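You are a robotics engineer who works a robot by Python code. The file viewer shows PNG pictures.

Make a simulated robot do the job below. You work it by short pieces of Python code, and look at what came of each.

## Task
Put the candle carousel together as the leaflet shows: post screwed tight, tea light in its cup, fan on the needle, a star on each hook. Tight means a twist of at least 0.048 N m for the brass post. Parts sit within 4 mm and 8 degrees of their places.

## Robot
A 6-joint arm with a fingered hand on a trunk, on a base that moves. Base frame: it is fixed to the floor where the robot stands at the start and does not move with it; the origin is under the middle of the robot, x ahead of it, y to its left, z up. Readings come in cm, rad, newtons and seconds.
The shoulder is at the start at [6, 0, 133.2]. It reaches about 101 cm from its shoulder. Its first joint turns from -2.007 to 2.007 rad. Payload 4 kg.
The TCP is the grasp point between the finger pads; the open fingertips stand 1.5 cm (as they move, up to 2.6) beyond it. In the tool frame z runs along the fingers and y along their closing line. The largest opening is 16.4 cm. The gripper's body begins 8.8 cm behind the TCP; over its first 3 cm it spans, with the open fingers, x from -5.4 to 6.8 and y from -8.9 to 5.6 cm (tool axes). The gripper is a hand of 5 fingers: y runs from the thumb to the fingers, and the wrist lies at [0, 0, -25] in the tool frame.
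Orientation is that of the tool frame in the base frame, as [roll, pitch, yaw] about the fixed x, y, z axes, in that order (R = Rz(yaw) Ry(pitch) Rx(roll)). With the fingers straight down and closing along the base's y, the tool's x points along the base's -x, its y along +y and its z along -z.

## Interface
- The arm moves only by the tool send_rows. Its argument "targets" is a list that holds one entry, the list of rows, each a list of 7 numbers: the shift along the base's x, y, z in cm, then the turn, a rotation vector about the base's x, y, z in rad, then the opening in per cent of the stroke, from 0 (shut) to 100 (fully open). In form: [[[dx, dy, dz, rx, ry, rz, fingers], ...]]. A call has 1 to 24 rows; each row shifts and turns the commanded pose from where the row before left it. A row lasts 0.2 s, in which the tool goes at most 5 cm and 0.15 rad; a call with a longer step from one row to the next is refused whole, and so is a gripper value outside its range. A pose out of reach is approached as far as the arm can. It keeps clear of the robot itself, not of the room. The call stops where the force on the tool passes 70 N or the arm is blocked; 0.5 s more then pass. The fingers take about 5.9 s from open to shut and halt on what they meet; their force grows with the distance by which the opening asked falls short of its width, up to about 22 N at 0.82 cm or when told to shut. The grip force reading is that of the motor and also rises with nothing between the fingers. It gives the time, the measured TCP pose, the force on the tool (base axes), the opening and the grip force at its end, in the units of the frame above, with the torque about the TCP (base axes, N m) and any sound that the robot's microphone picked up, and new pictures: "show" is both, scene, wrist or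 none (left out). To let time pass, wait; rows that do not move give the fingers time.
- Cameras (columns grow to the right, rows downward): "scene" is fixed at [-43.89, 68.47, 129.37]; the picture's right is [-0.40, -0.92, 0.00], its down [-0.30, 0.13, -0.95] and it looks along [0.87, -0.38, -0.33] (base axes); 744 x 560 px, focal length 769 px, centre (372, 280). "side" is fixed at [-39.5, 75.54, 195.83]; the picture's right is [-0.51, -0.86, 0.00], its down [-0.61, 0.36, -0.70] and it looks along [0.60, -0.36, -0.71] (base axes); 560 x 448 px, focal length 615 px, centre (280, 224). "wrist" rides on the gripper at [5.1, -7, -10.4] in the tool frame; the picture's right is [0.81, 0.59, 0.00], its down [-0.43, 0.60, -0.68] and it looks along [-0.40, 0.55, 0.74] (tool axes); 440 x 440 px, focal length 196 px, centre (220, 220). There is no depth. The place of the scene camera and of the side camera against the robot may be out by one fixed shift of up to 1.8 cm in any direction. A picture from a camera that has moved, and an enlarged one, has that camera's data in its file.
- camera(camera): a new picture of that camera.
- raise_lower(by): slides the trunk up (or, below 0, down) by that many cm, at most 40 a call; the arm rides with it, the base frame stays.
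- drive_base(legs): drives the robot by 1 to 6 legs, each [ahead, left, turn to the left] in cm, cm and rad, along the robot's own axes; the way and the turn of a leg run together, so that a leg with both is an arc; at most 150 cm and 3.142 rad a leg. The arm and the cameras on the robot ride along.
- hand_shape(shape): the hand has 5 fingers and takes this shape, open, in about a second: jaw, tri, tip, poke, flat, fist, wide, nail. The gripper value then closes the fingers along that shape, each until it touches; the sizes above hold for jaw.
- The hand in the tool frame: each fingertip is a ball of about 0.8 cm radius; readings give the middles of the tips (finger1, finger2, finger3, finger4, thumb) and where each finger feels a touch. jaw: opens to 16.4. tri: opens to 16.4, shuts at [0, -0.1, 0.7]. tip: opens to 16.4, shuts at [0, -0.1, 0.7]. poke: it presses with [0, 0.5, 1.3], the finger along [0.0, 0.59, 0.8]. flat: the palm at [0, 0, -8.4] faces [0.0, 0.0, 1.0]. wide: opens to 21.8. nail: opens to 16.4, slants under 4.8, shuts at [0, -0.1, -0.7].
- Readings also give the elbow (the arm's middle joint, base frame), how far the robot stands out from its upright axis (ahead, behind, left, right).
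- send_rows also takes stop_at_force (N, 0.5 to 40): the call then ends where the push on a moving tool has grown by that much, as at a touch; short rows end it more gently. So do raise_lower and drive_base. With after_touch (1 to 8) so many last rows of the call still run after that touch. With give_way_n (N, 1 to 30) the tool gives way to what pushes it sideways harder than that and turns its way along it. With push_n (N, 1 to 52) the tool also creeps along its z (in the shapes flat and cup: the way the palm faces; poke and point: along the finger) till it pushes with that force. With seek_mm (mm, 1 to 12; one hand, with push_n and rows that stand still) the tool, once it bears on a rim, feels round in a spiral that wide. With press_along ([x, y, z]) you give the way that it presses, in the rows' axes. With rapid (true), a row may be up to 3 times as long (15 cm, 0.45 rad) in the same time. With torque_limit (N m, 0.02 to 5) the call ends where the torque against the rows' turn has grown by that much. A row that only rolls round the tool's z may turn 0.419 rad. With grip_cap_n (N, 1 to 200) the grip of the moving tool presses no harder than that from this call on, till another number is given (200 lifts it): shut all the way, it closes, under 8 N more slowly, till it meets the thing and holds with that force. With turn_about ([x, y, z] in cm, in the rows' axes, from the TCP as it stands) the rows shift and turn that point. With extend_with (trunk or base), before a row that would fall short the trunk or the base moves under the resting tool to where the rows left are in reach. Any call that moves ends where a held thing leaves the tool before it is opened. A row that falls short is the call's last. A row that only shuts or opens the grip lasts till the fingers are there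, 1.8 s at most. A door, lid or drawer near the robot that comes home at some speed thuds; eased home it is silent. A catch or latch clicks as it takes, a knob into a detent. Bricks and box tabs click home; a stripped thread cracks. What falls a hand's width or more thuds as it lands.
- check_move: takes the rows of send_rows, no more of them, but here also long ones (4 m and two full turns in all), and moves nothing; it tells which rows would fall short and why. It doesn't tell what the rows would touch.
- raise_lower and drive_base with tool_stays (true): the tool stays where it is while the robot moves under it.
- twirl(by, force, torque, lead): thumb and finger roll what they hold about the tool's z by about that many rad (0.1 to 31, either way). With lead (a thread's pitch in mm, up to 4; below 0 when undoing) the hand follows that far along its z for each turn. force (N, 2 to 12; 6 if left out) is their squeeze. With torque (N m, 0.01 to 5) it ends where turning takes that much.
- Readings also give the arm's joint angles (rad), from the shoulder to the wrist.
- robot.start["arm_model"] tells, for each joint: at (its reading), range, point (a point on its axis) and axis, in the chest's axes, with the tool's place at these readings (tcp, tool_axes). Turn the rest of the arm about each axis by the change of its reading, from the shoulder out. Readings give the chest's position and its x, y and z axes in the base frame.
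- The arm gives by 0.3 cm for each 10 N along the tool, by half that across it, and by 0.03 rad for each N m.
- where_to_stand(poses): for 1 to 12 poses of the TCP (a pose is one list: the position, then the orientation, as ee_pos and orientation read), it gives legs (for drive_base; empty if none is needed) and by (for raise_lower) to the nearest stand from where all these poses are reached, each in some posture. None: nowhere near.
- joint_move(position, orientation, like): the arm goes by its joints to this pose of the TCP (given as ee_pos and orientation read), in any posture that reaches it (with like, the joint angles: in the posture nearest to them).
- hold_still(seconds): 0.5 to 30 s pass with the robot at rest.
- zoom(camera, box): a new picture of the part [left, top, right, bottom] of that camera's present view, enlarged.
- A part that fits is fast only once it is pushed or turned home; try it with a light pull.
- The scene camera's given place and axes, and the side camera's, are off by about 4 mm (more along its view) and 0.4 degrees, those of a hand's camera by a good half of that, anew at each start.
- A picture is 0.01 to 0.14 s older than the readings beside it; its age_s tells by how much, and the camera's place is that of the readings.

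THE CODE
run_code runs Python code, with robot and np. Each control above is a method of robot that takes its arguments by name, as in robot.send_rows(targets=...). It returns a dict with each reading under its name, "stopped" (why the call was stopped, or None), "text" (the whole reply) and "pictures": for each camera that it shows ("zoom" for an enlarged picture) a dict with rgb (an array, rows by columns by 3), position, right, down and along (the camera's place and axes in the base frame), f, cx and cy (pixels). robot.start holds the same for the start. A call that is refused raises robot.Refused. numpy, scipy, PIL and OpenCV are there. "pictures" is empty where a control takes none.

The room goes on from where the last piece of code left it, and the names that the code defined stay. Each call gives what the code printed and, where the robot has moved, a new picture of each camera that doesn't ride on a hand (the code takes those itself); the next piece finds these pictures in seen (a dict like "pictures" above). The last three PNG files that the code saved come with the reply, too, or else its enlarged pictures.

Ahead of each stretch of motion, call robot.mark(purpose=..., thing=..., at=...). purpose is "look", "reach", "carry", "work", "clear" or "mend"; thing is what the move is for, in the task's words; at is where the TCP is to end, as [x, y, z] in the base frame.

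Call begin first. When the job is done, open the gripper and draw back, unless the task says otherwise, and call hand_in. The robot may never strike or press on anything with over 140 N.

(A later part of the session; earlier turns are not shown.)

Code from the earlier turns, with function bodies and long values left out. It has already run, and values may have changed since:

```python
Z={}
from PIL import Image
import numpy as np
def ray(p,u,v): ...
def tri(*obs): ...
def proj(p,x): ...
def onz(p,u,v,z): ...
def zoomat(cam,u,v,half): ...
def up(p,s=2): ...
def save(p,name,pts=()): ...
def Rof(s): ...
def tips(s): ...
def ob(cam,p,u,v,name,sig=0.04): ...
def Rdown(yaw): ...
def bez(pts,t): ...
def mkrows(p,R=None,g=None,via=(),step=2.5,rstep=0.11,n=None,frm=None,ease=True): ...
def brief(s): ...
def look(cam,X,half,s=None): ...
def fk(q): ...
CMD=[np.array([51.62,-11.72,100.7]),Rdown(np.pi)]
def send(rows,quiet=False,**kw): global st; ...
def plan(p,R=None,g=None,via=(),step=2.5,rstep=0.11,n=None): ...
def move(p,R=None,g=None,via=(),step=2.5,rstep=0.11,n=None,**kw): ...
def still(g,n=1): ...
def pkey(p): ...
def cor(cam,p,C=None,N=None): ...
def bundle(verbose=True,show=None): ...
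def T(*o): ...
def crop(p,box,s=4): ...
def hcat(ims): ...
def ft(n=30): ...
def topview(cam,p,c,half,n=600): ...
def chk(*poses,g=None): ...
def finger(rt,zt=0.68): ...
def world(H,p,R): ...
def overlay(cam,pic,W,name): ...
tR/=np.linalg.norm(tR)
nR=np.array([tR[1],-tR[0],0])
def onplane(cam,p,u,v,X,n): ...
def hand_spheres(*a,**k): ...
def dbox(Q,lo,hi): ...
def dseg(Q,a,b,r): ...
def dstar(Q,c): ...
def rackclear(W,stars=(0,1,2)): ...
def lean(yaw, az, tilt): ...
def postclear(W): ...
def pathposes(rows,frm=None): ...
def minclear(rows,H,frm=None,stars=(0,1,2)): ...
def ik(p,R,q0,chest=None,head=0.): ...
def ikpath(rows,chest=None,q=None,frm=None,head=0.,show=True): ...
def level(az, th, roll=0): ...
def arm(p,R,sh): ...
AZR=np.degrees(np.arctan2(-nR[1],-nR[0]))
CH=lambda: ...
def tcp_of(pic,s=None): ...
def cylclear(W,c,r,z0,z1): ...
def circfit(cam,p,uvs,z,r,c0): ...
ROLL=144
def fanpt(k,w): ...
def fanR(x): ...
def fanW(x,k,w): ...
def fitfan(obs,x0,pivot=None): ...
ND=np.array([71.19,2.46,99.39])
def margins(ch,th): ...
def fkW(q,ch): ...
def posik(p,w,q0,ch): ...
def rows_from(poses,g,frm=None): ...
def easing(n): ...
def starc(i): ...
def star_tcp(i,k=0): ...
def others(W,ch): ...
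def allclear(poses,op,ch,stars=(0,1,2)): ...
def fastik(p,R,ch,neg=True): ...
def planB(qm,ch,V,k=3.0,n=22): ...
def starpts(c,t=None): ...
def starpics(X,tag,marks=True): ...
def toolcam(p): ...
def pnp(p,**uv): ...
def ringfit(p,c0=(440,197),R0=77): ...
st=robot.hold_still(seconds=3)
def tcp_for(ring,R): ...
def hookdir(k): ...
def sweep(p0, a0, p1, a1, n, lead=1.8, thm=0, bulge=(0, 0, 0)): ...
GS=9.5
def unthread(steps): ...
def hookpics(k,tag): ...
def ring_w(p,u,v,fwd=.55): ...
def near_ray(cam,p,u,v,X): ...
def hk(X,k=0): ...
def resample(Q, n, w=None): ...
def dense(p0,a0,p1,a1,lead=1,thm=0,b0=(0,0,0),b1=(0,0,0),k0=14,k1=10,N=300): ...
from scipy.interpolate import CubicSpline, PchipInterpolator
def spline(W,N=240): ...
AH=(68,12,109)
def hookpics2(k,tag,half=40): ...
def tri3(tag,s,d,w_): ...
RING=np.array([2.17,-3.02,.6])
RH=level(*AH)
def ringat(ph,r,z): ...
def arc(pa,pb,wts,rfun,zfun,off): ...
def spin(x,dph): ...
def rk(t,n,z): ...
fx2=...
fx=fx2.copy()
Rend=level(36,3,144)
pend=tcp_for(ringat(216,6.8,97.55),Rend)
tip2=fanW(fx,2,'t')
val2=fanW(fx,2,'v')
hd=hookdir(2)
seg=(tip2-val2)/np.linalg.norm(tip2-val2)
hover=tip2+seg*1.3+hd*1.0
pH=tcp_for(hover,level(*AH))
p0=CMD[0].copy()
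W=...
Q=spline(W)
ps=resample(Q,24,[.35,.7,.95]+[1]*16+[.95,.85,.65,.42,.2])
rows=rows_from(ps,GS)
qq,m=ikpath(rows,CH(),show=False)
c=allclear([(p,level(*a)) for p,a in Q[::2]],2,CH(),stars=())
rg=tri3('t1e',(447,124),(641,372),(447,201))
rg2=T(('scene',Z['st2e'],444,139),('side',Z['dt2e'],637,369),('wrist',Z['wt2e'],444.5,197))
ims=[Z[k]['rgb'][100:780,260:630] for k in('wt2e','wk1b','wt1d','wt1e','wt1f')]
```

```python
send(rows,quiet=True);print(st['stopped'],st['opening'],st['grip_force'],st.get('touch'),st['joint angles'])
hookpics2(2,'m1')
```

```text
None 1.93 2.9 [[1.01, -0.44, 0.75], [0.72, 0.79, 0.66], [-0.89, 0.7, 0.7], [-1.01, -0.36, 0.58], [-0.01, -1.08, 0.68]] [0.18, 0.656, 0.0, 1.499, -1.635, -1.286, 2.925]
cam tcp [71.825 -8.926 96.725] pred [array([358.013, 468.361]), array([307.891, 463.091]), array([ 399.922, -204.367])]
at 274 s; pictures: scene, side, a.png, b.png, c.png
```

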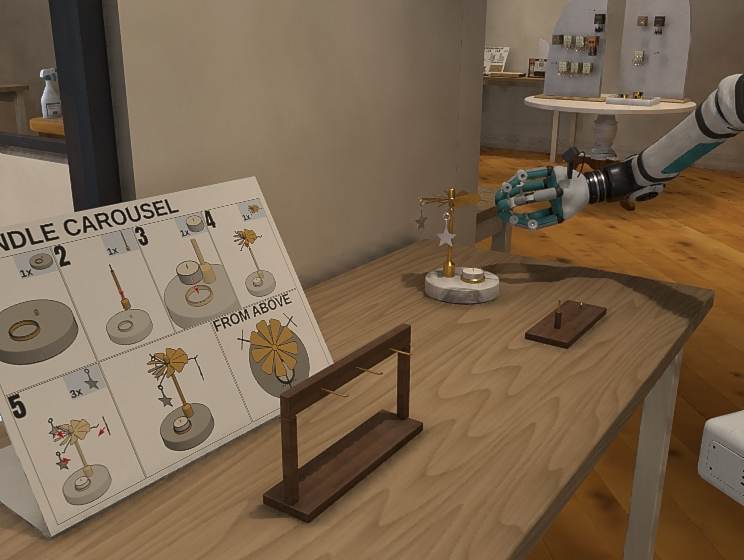

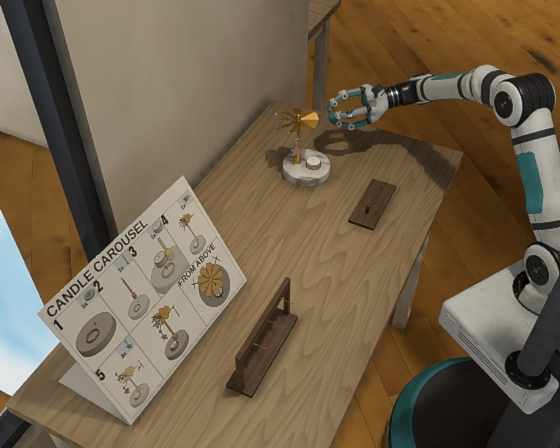

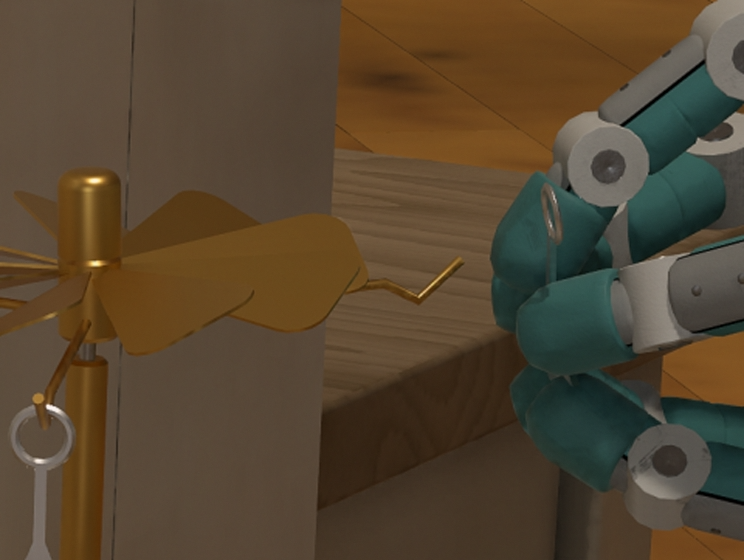

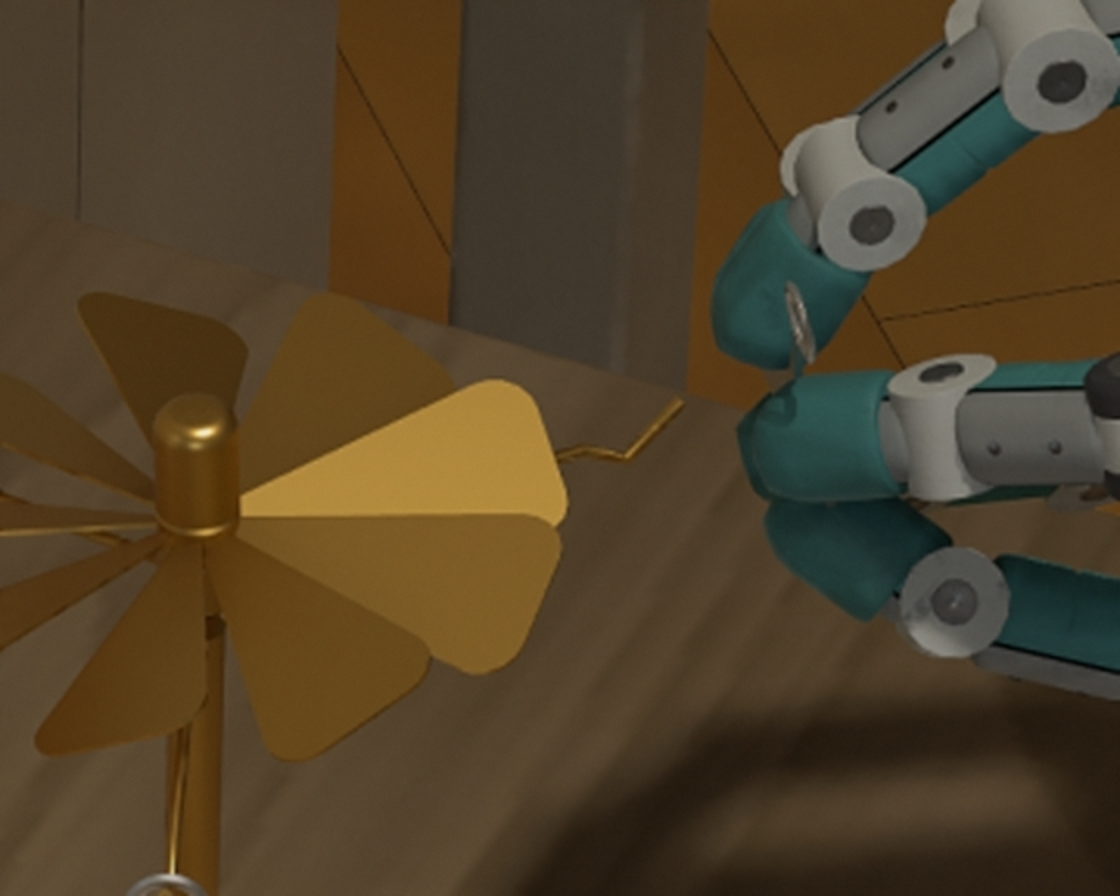

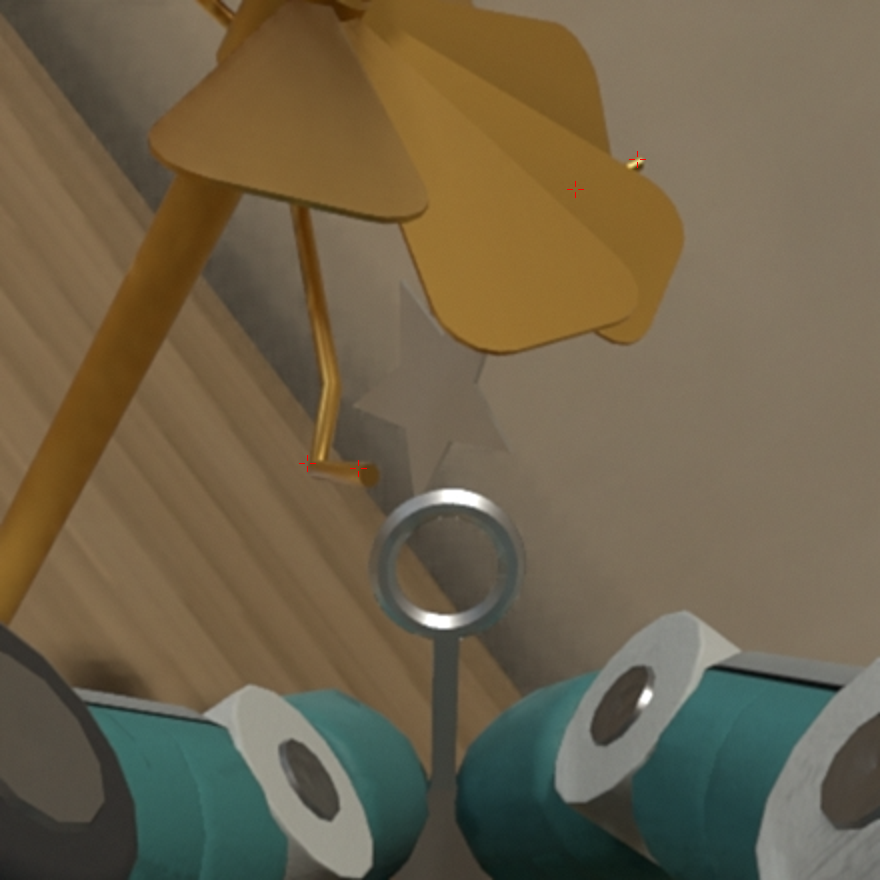

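```python
rg=tri3('m1',(552,214),(801,323),(447,563));tp=tri3('m1',(461,260),(681,403),(368,474));vl=tri3('m1',(418,300),(626,456),(318,467))
print(rg,tp,vl,sep='\n');print('RING now',Rof(st).T@(rg[0]-tcp_of(Z['wm1'])),RING,'hk',hk(rg[0],2),hk(tp[0],2),hk(vl[0],2))
tip2=tp[0];val2=vl[0];seg=(tip2-val2)/np.linalg.norm(tip2-val2)
d=tip2+seg*.47-rg[0]+[.04,0,-.03];print(d,seg)
assert np.linalg.norm(d)<2 and max(rg[1]+tp[1])<.15
p0=CMD[0].copy()
send(rows_from([(p0+d*f,RH) for f in(.2,.55,.85,1)],GS),quiet=True);print(st['stopped'],st['joint angles'])
hookpics2(2,'m2',32)
```

```text
(array([70.276, -7.054, 99.575]), [0.02, 0.05, 0.06])
(array([70.469, -5.182, 98.781]), [0.01, 0.05, 0.05])
(array([70.562, -4.334, 98.078]), [0.02, 0.02, 0.04])
RING now [ 2.15  -3.02   0.534] [ 2.17 -3.02  0.6 ] hk [2.776 0.046 1.49 ] [0.894 0.058 0.696] [ 0.041  0.07  -0.007]
[ 0.193  1.512 -0.526] [-0.084 -0.767  0.636]
None [0.155, 0.665, 0.0, 1.499, -1.62, -1.265, 2.915]
cam tcp [72.015 -7.396 96.165] pred [array([407.55 , 545.934]), array([348.942, 534.37 ]), array([ 444.595, -195.944])]
at 275 s; pictures: scene, side, a.png, b.png, c.png
```

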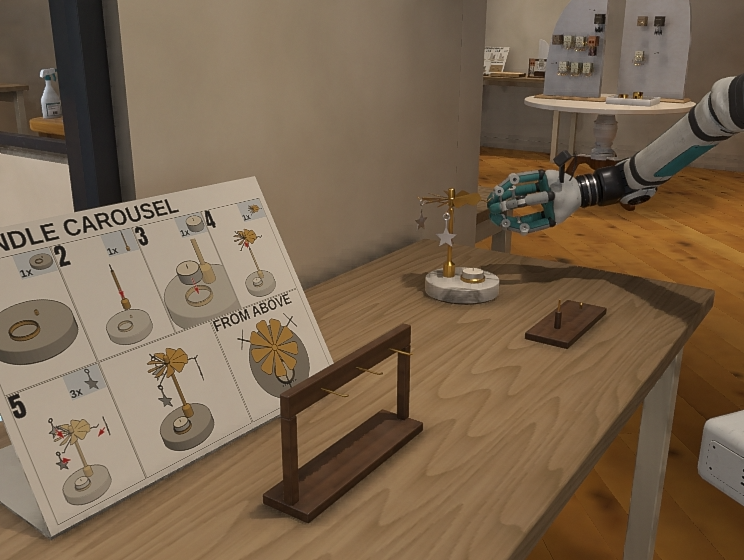

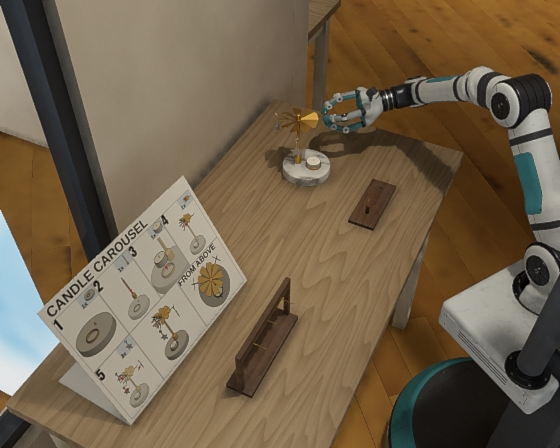

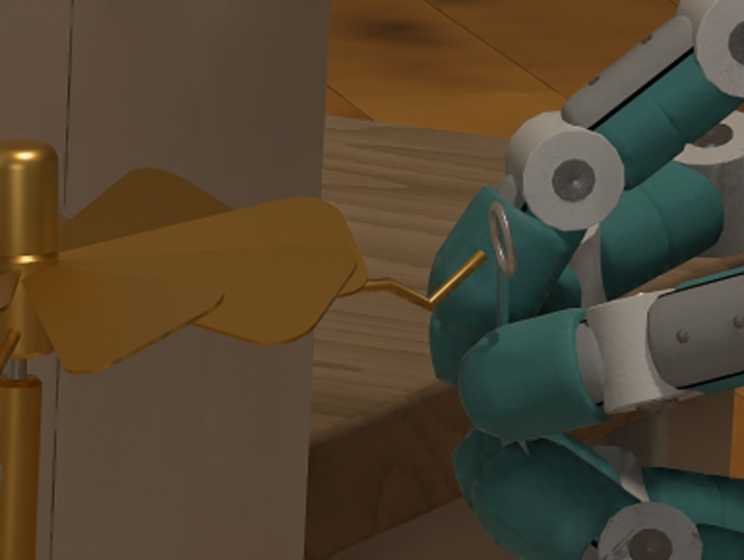

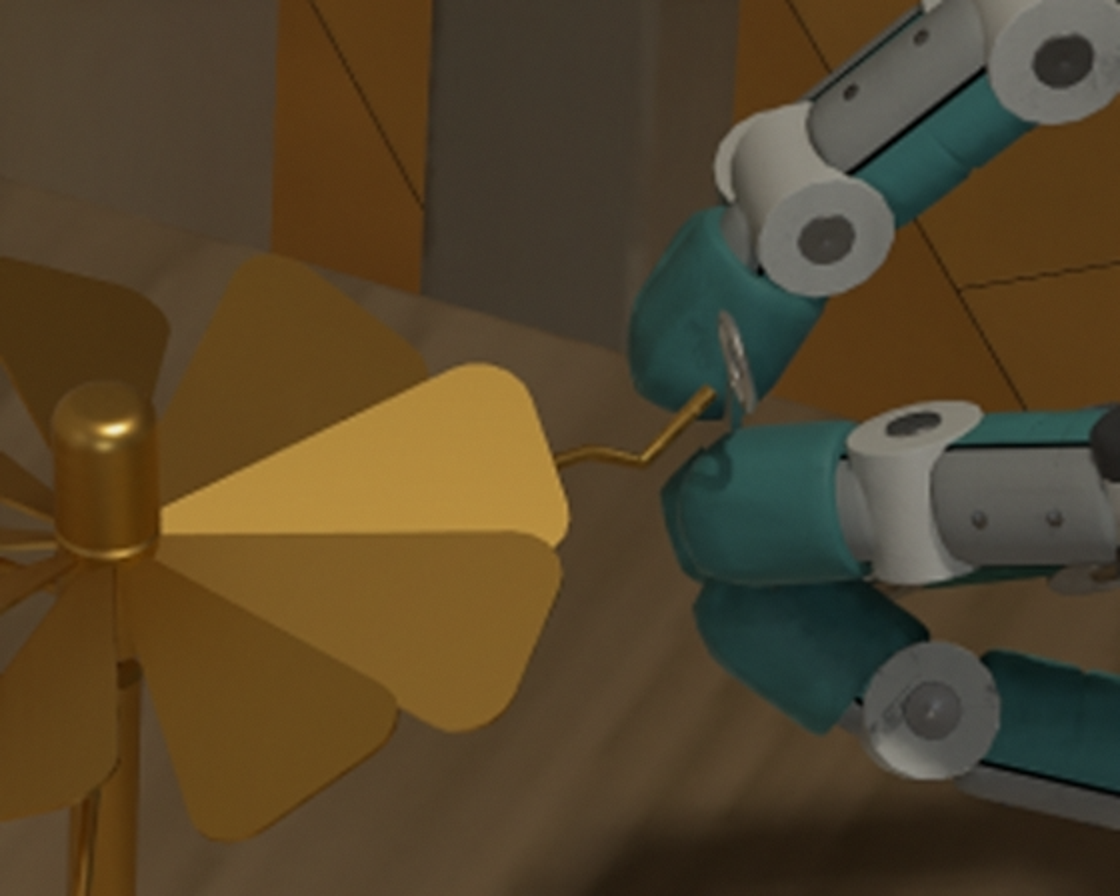

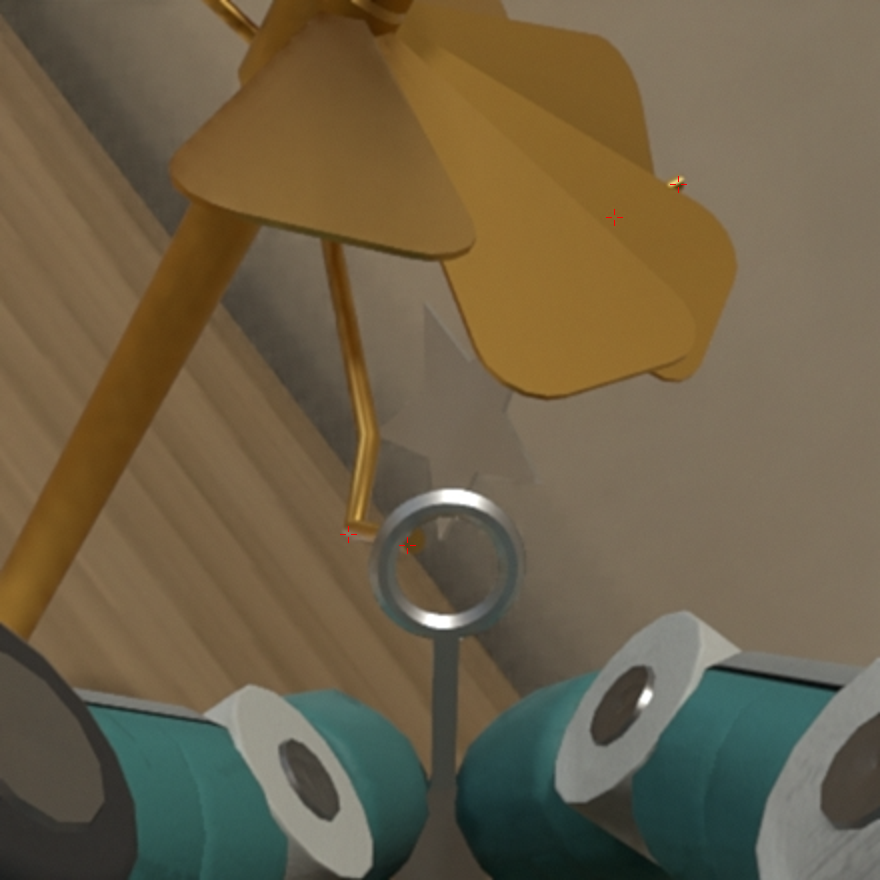

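```python
rg=tri3('m2',(502,240),(737,362),(447,563));tp=tri3('m2',(484,254),(711,392),(414,541));print(rg,tp,tip2)
e=rg[0]-tp[0];al=e@seg;off=e-al*seg;print('along',al,'off',off,np.linalg.norm(off))
Ls=np.linalg.norm(tip2-val2);p0=CMD[0].copy()
assert np.linalg.norm(off)<.3
ps=[(p0-off*a-seg*b,RH) for a,b in((.7,.03),(.9,.2),(.9,.5),(.85,.85),(.8,1.15),(.8,al+Ls-.1))]
send(rows_from(ps,GS),quiet=True);print(st['stopped'],st['joint angles'])
hookpics2(2,'m3',32)
```

```text
(array([70.496, -5.527, 99.014]), [0.03, 0.03, 0.06]) (array([70.403, -5.141, 98.824]), [0.02, 0.04, 0.06]) [70.469 -5.182 98.781]
along 0.4091315411765315 off [ 0.127 -0.072 -0.07 ] 0.16195818673230125
None [0.138, 0.668, 0.0, 1.511, -1.604, -1.25, 2.897]
cam tcp [71.873 -6.351 95.515] pred [array([498.649, 590.661]), array([428.797, 574.502]), array([ 523.678, -207.179])]
at 277 s; pictures: scene, side, a.png, b.png, c.png
```

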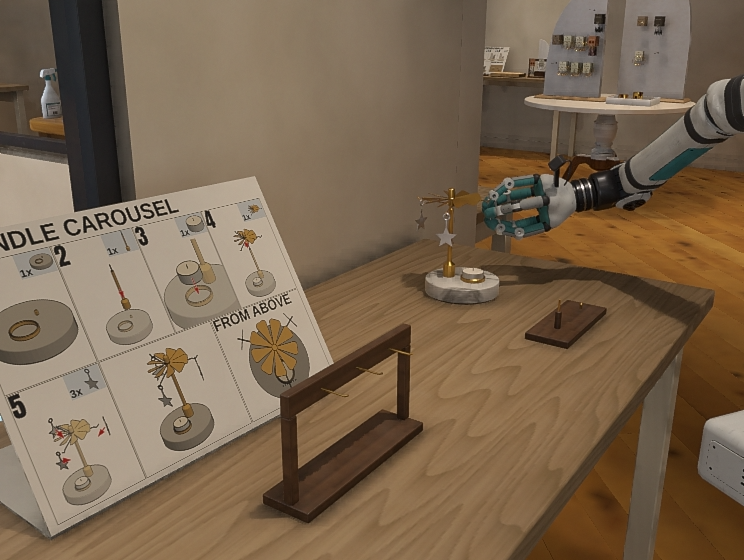

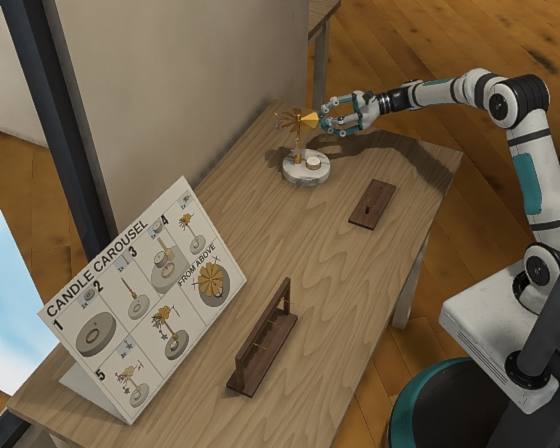

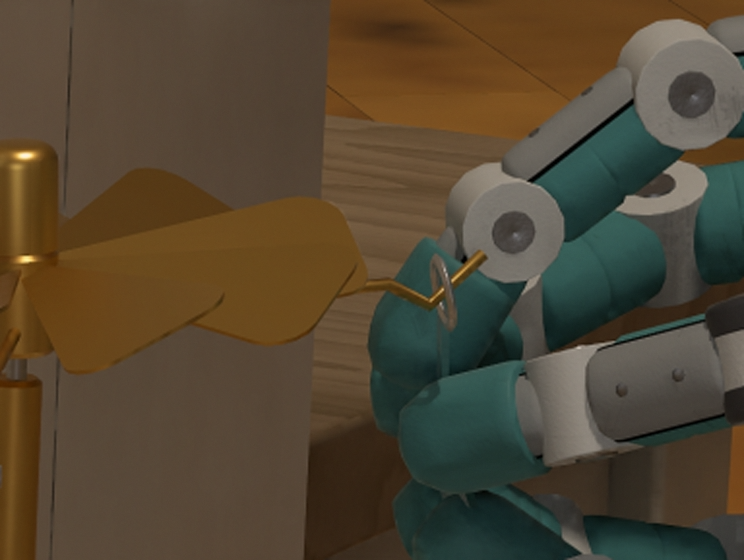

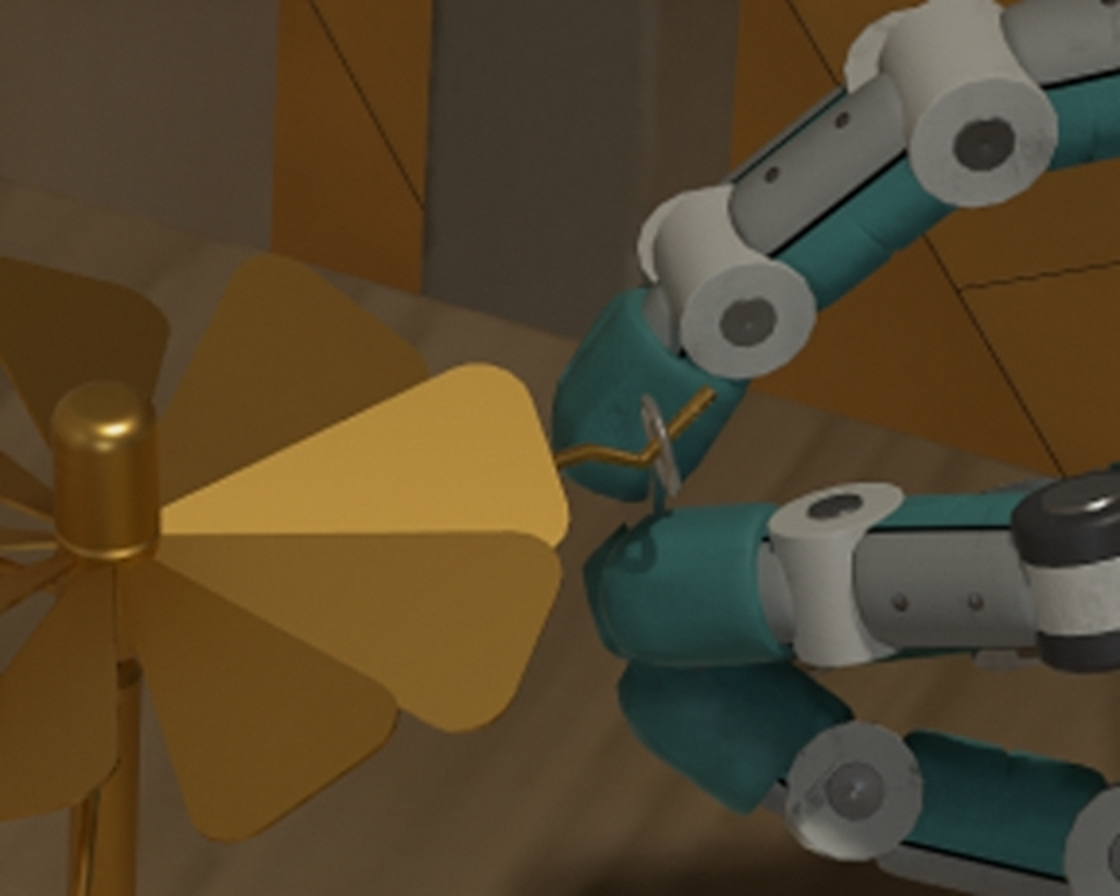

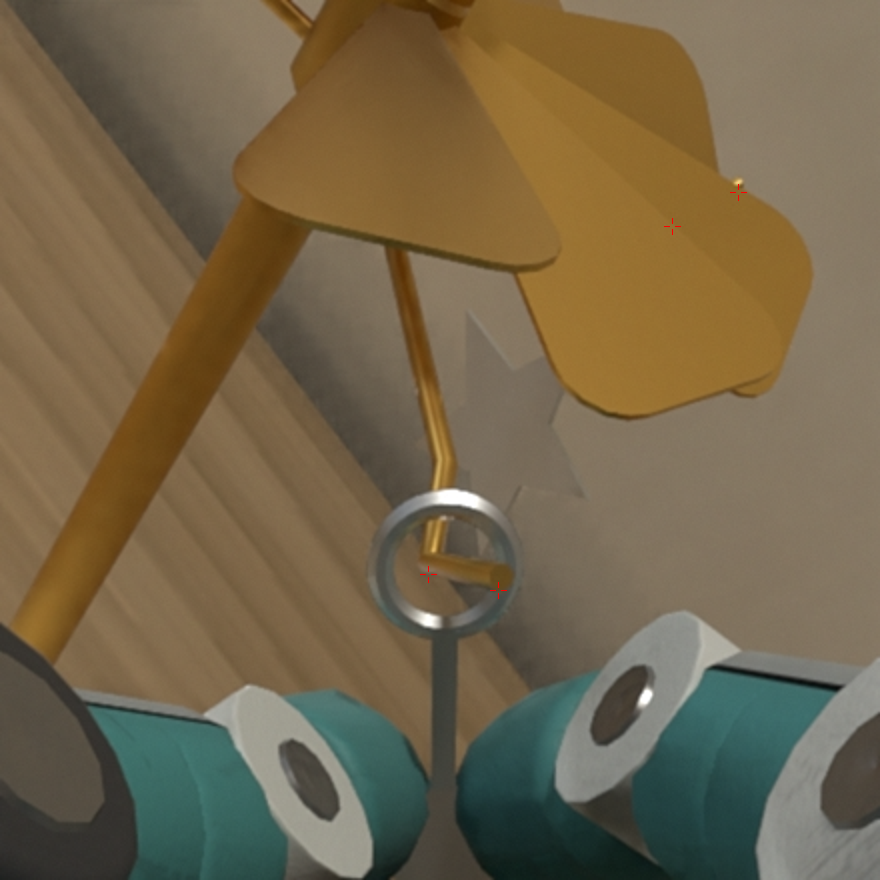

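```python
rg=tri3('m3',(443,293),(662,446),(445,564));tp=tri3('m3',(484,254),(711,393),(502,578));print(rg,tp,tip2)
ringnow=rg[0]+(fanW(fx,2,'t')-tp[0]);print(hk(ringnow,2))
offA=ringnow-(CMD[0]+CMD[1]@RING);print('offset',offA)
d=ringnow-ND;ph0=np.degrees(np.arctan2(d[1],d[0]))%360;r0=np.linalg.norm(d[:2]);print(ph0,r0,ringnow[2])
fA=PchipInterpolator([212,224,234,244,254,ph0],np.array([(34,3,144),(42,5,136.5),(48,6.8,129.5),(54.5,8.7,122.5),(61,10.5,116.5),AH],float))
wts=[.1,.3,.55,.8]+[1]*8+[.8,.55,.25];offM2=np.array([.08,0,-.2])
assert np.linalg.norm(offA)<.4 and abs(ph0-264)<2.5
ps=arc(ph0,212,wts,lambda i,x:r0+(6.88-r0)*min(1,(i+1)/2)-.05*x,lambda i,x:ringnow[2]+(98.08-ringnow[2])*min(1,(i+1)/2)-.15*x,lambda x:offA+(offM2-offA)*x)
rows=rows_from(ps,GS);qq,m=ikpath(rows,CH(),show=False);c=allclear(ps,2,CH(),stars=());print(m,c)
print(np.round([[np.linalg.norm(r[:3]),np.linalg.norm(r[3:6])] for r in rows],2).T)
assert m>.06 and c['peg']>1.5
send(rows,quiet=True);print(st['stopped'],st['joint angles'],st['opening'])
fx=spin(fx2,215-264.1)
hookpics2(2,'m4',50)
```

```text
(array([70.395, -4.464, 98.303]), [0.04, 0.03, 0.06]) (array([70.357, -5.11 , 98.845]), [0.03, 0.04, 0.06]) [70.469 -5.182 98.781]
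[ 0.213 -0.024  0.185]
offset [ 0.017 -0.024 -0.012]
263.93823359267697 6.996221071556274 98.27001000876427
0.09219521461801117 {'bar': 40.98, 'up': 41.0, 'foot': 42.16, 'pins': 45.98, 'table': 6.36, 'leaf': 37.1, 'box': 27.7, 'peg': 7.3, 'fan': -0.44, 'base': 2.36}
[[0.15 0.29 0.47 0.67 0.8  0.78 0.79 0.81 0.81 0.8  0.8  0.79 0.62 0.42
  0.19]
 [0.01 0.03 0.05 0.07 0.08 0.08 0.08 0.08 0.08 0.08 0.08 0.08 0.06 0.04
  0.02]]
None [-0.127, 0.349, 0.0, 2.21, -0.56, -1.009, 2.808] 1.92
cam tcp [64.529 -1.648 94.294] pred [array([509.224, 490.391]), array([497.759, 533.687]), array([473.717, -78.613])]
at 280 s; pictures: scene, side, a.png, b.png, c.png
```

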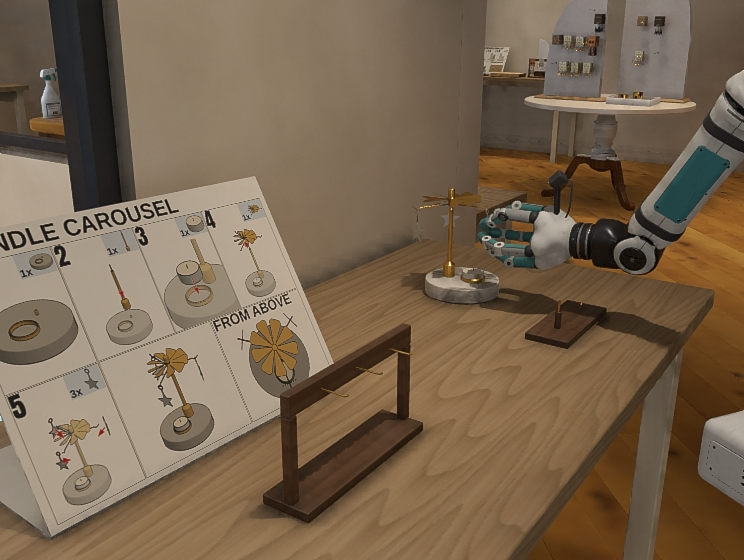

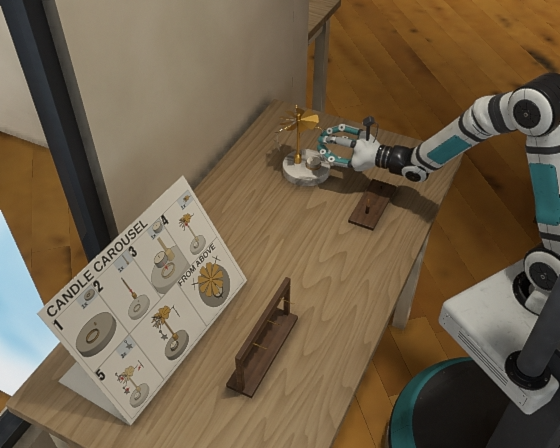

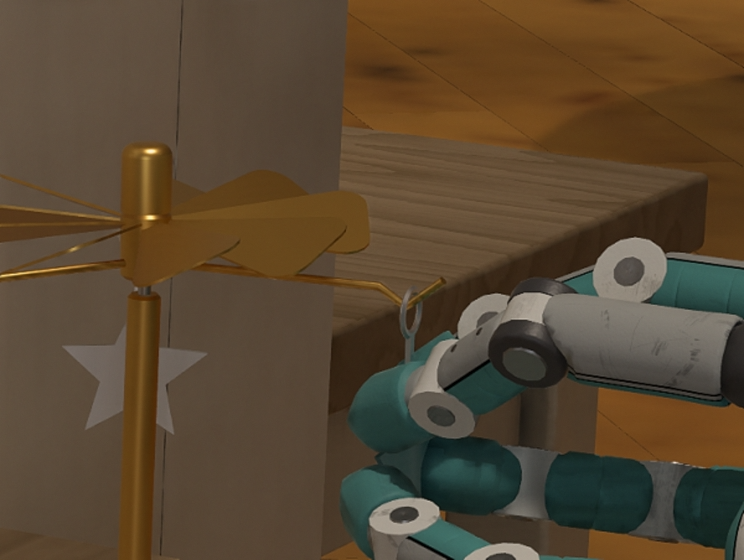

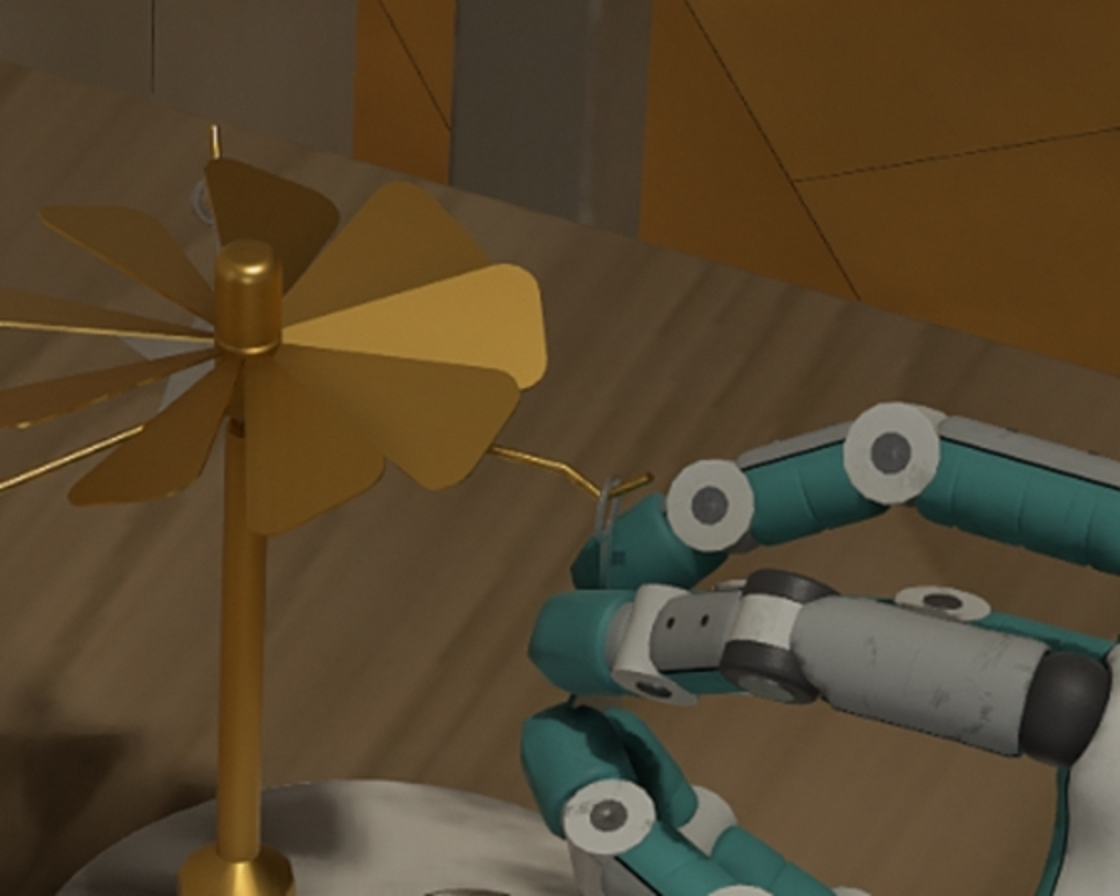

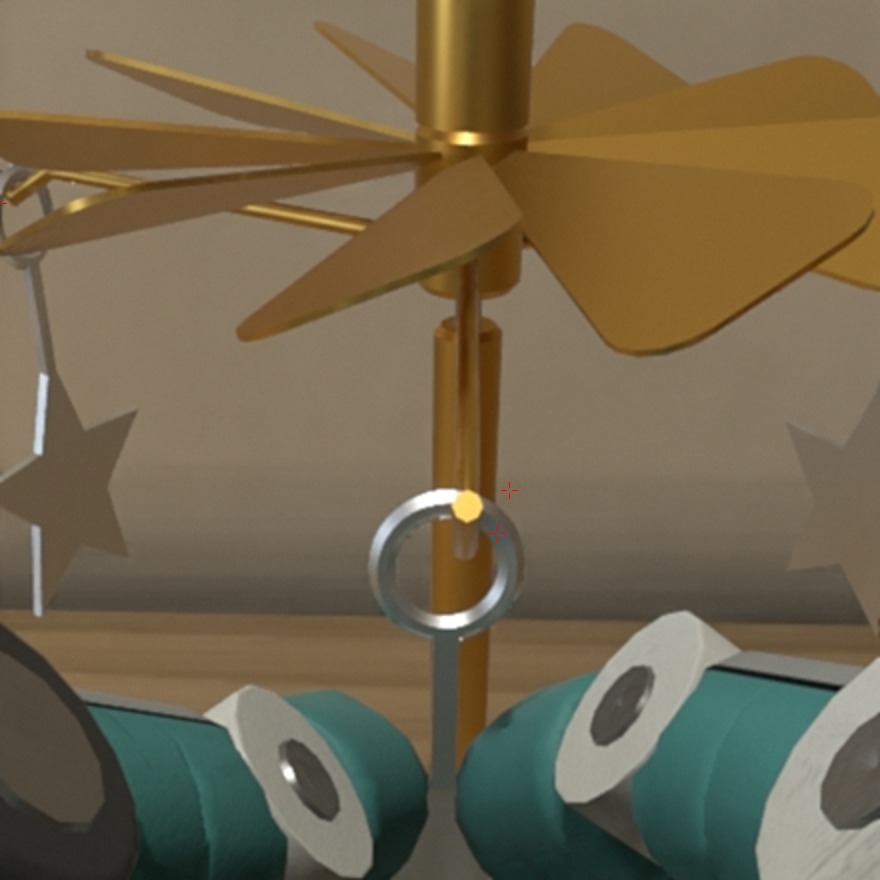

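```python
right=np.array([np.sin(np.radians(34)),-np.cos(np.radians(34)),0]);fw=np.array([np.cos(np.radians(34)),np.sin(np.radians(34)),0]);p0=CMD[0].copy();Rr=level(34,3,144)
ps=[(p0+(right*.14+fw*.07)*a+[0,0,-b],Rr) for a,b in((.5,.07),(.9,.2),(1,.3))]
send(rows_from(ps,GS),quiet=True);print(st['stopped'],st['joint angles'],st['opening'])
hookpics2(2,'m5',50)
```

```text
None [-0.126, 0.36, 0.0, 2.203, -0.562, -1.012, 2.808] 1.92
cam tcp [64.806 -1.47  94.202] pred [array([511.86 , 493.711]), array([499.472, 537.74 ]), array([475.359, -89.365])]
at 281 s; pictures: scene, side, a.png, b.png, c.png
```

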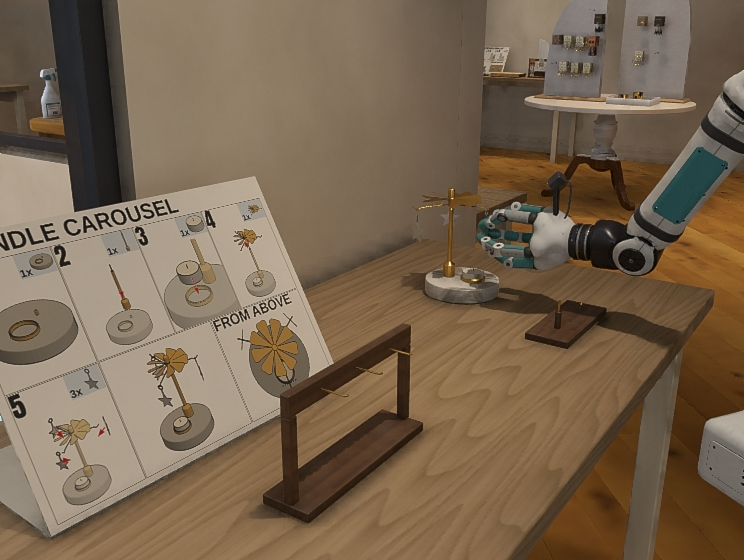

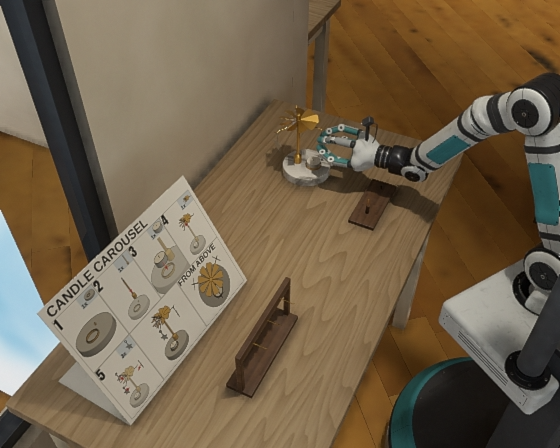

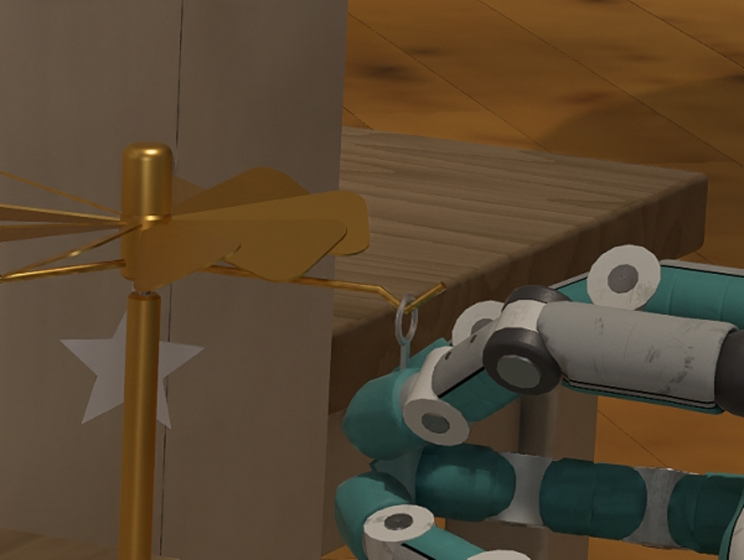

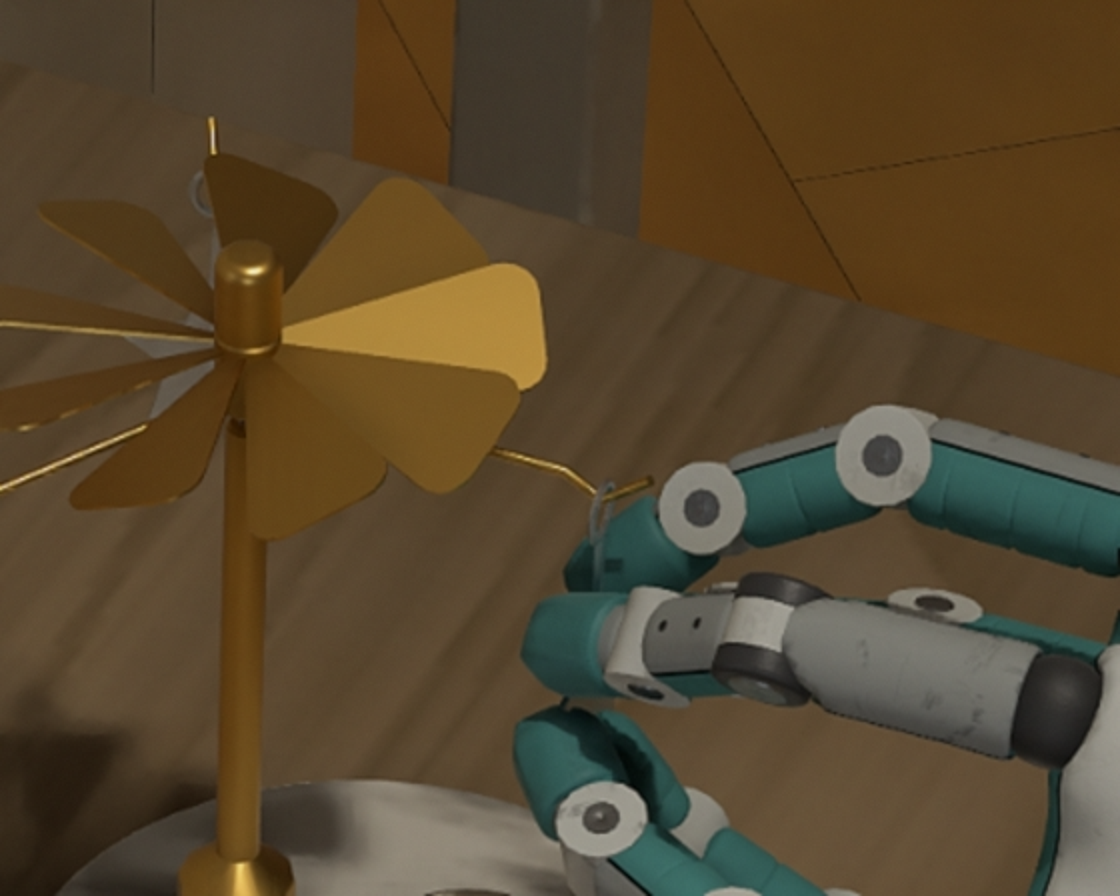

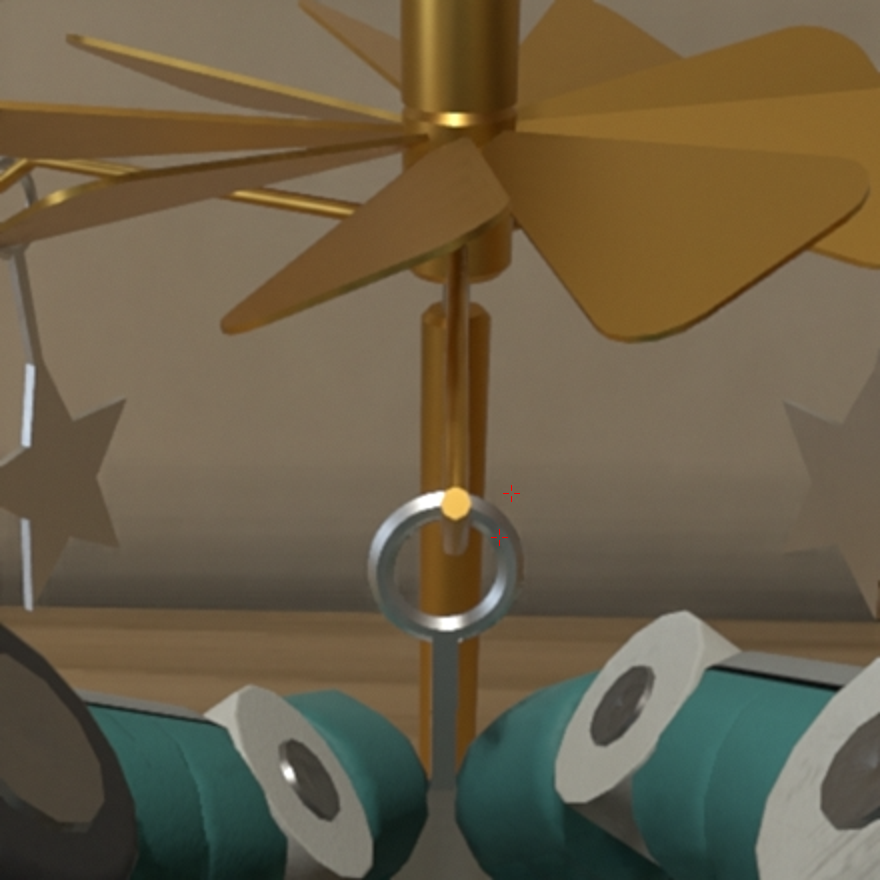

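```python
hd=-fw
pfin=CMD[0]+hd*9+np.array([0,0,13.])
robot.mark(purpose='clear',thing='star',at=[float(x) for x in pfin])
send([[0,0,0,0,0,0,25.]],quiet=True);print(st['stopped'],st['opening'],st.get('touch'))
hookpics2(2,'m6',50)
Z['wm6b']=up(robot.zoom(camera='wrist',box=[142,115,302,275])['pictures']['zoom']);save(Z['wm6b'],'c.png')
p0=CMD[0].copy()
for endp,enda in((p0+hd*9+[0,0,13],(34,15,144)),(p0+hd*10+right*5+[0,0,12],(30,20,130)),(p0+hd*13+right*3+[0,0,12],(30,35,125))):
    ret=[(p0+hd*d_,Rr) for d_ in(.4,1.2)]
    Q=spline([(ret[-1][0],(34,3,144)),(p0+hd*4+[0,0,.3],(34,5,144)),(p0+hd*7+[0,0,3.5],(33.5,9,142)),(endp,enda)])
    ps=ret+resample(Q,9,[.5,.75,1,1,1,1,.85,.55,.25]);rows=rows_from(ps,25)
    qq,m=ikpath(rows,CH(),show=False);c=allclear([(p,level(*a)) for p,a in Q[::3]],4.1,CH(),stars=());print(endp,qq,m,c,max(np.linalg.norm(r[:3]) for r in rows),max(np.linalg.norm(r[3:6]) for r in rows))
```

```text
None 4.08 None
cam tcp [64.796 -1.47  94.192] pred [array([512.694, 491.46 ]), array([500.216, 535.701]), array([475.962, -91.236])]
[ 57.346  -6.729 107.148] [-0.019 -0.179  0.     2.282 -1.227 -0.592  3.511] -0.5092874799459706 {'bar': 40.16, 'up': 40.16, 'foot': 41.25, 'pins': 45.14, 'table': 5.24, 'leaf': 36.8, 'box': 24.6, 'peg': 6.2, 'fan': 0.31, 'base': 1.78} 2.529611726257629 0.044516566524086115
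[ 59.313 -11.433 106.148] [ 0.064 -0.144  0.     2.219 -1.422 -0.555  3.441] -0.4388164090489912 {'bar': 40.04, 'up': 40.04, 'foot': 41.27, 'pins': 45.01, 'table': 5.24, 'leaf': 36.8, 'box': 24.6, 'peg': 6.2, 'fan': 0.31, 'base': 1.78} 2.6700869569530297 0.06680327055018276
[ 55.707 -11.453 106.148] [ 0.023 -0.232  0.     2.15  -2.186 -0.549  4.109] -1.1069188118310649 {'bar': 40.09, 'up': 40.09, 'foot': 41.26, 'pins': 45.07, 'table': 5.24, 'leaf': 36.8, 'box': 24.6, 'peg': 6.2, 'fan': 0.31, 'base': 1.78} 3.061036233817102 0.12240678419659418
at 283 s; pictures: scene, side, a.png, b.png, c.png
```

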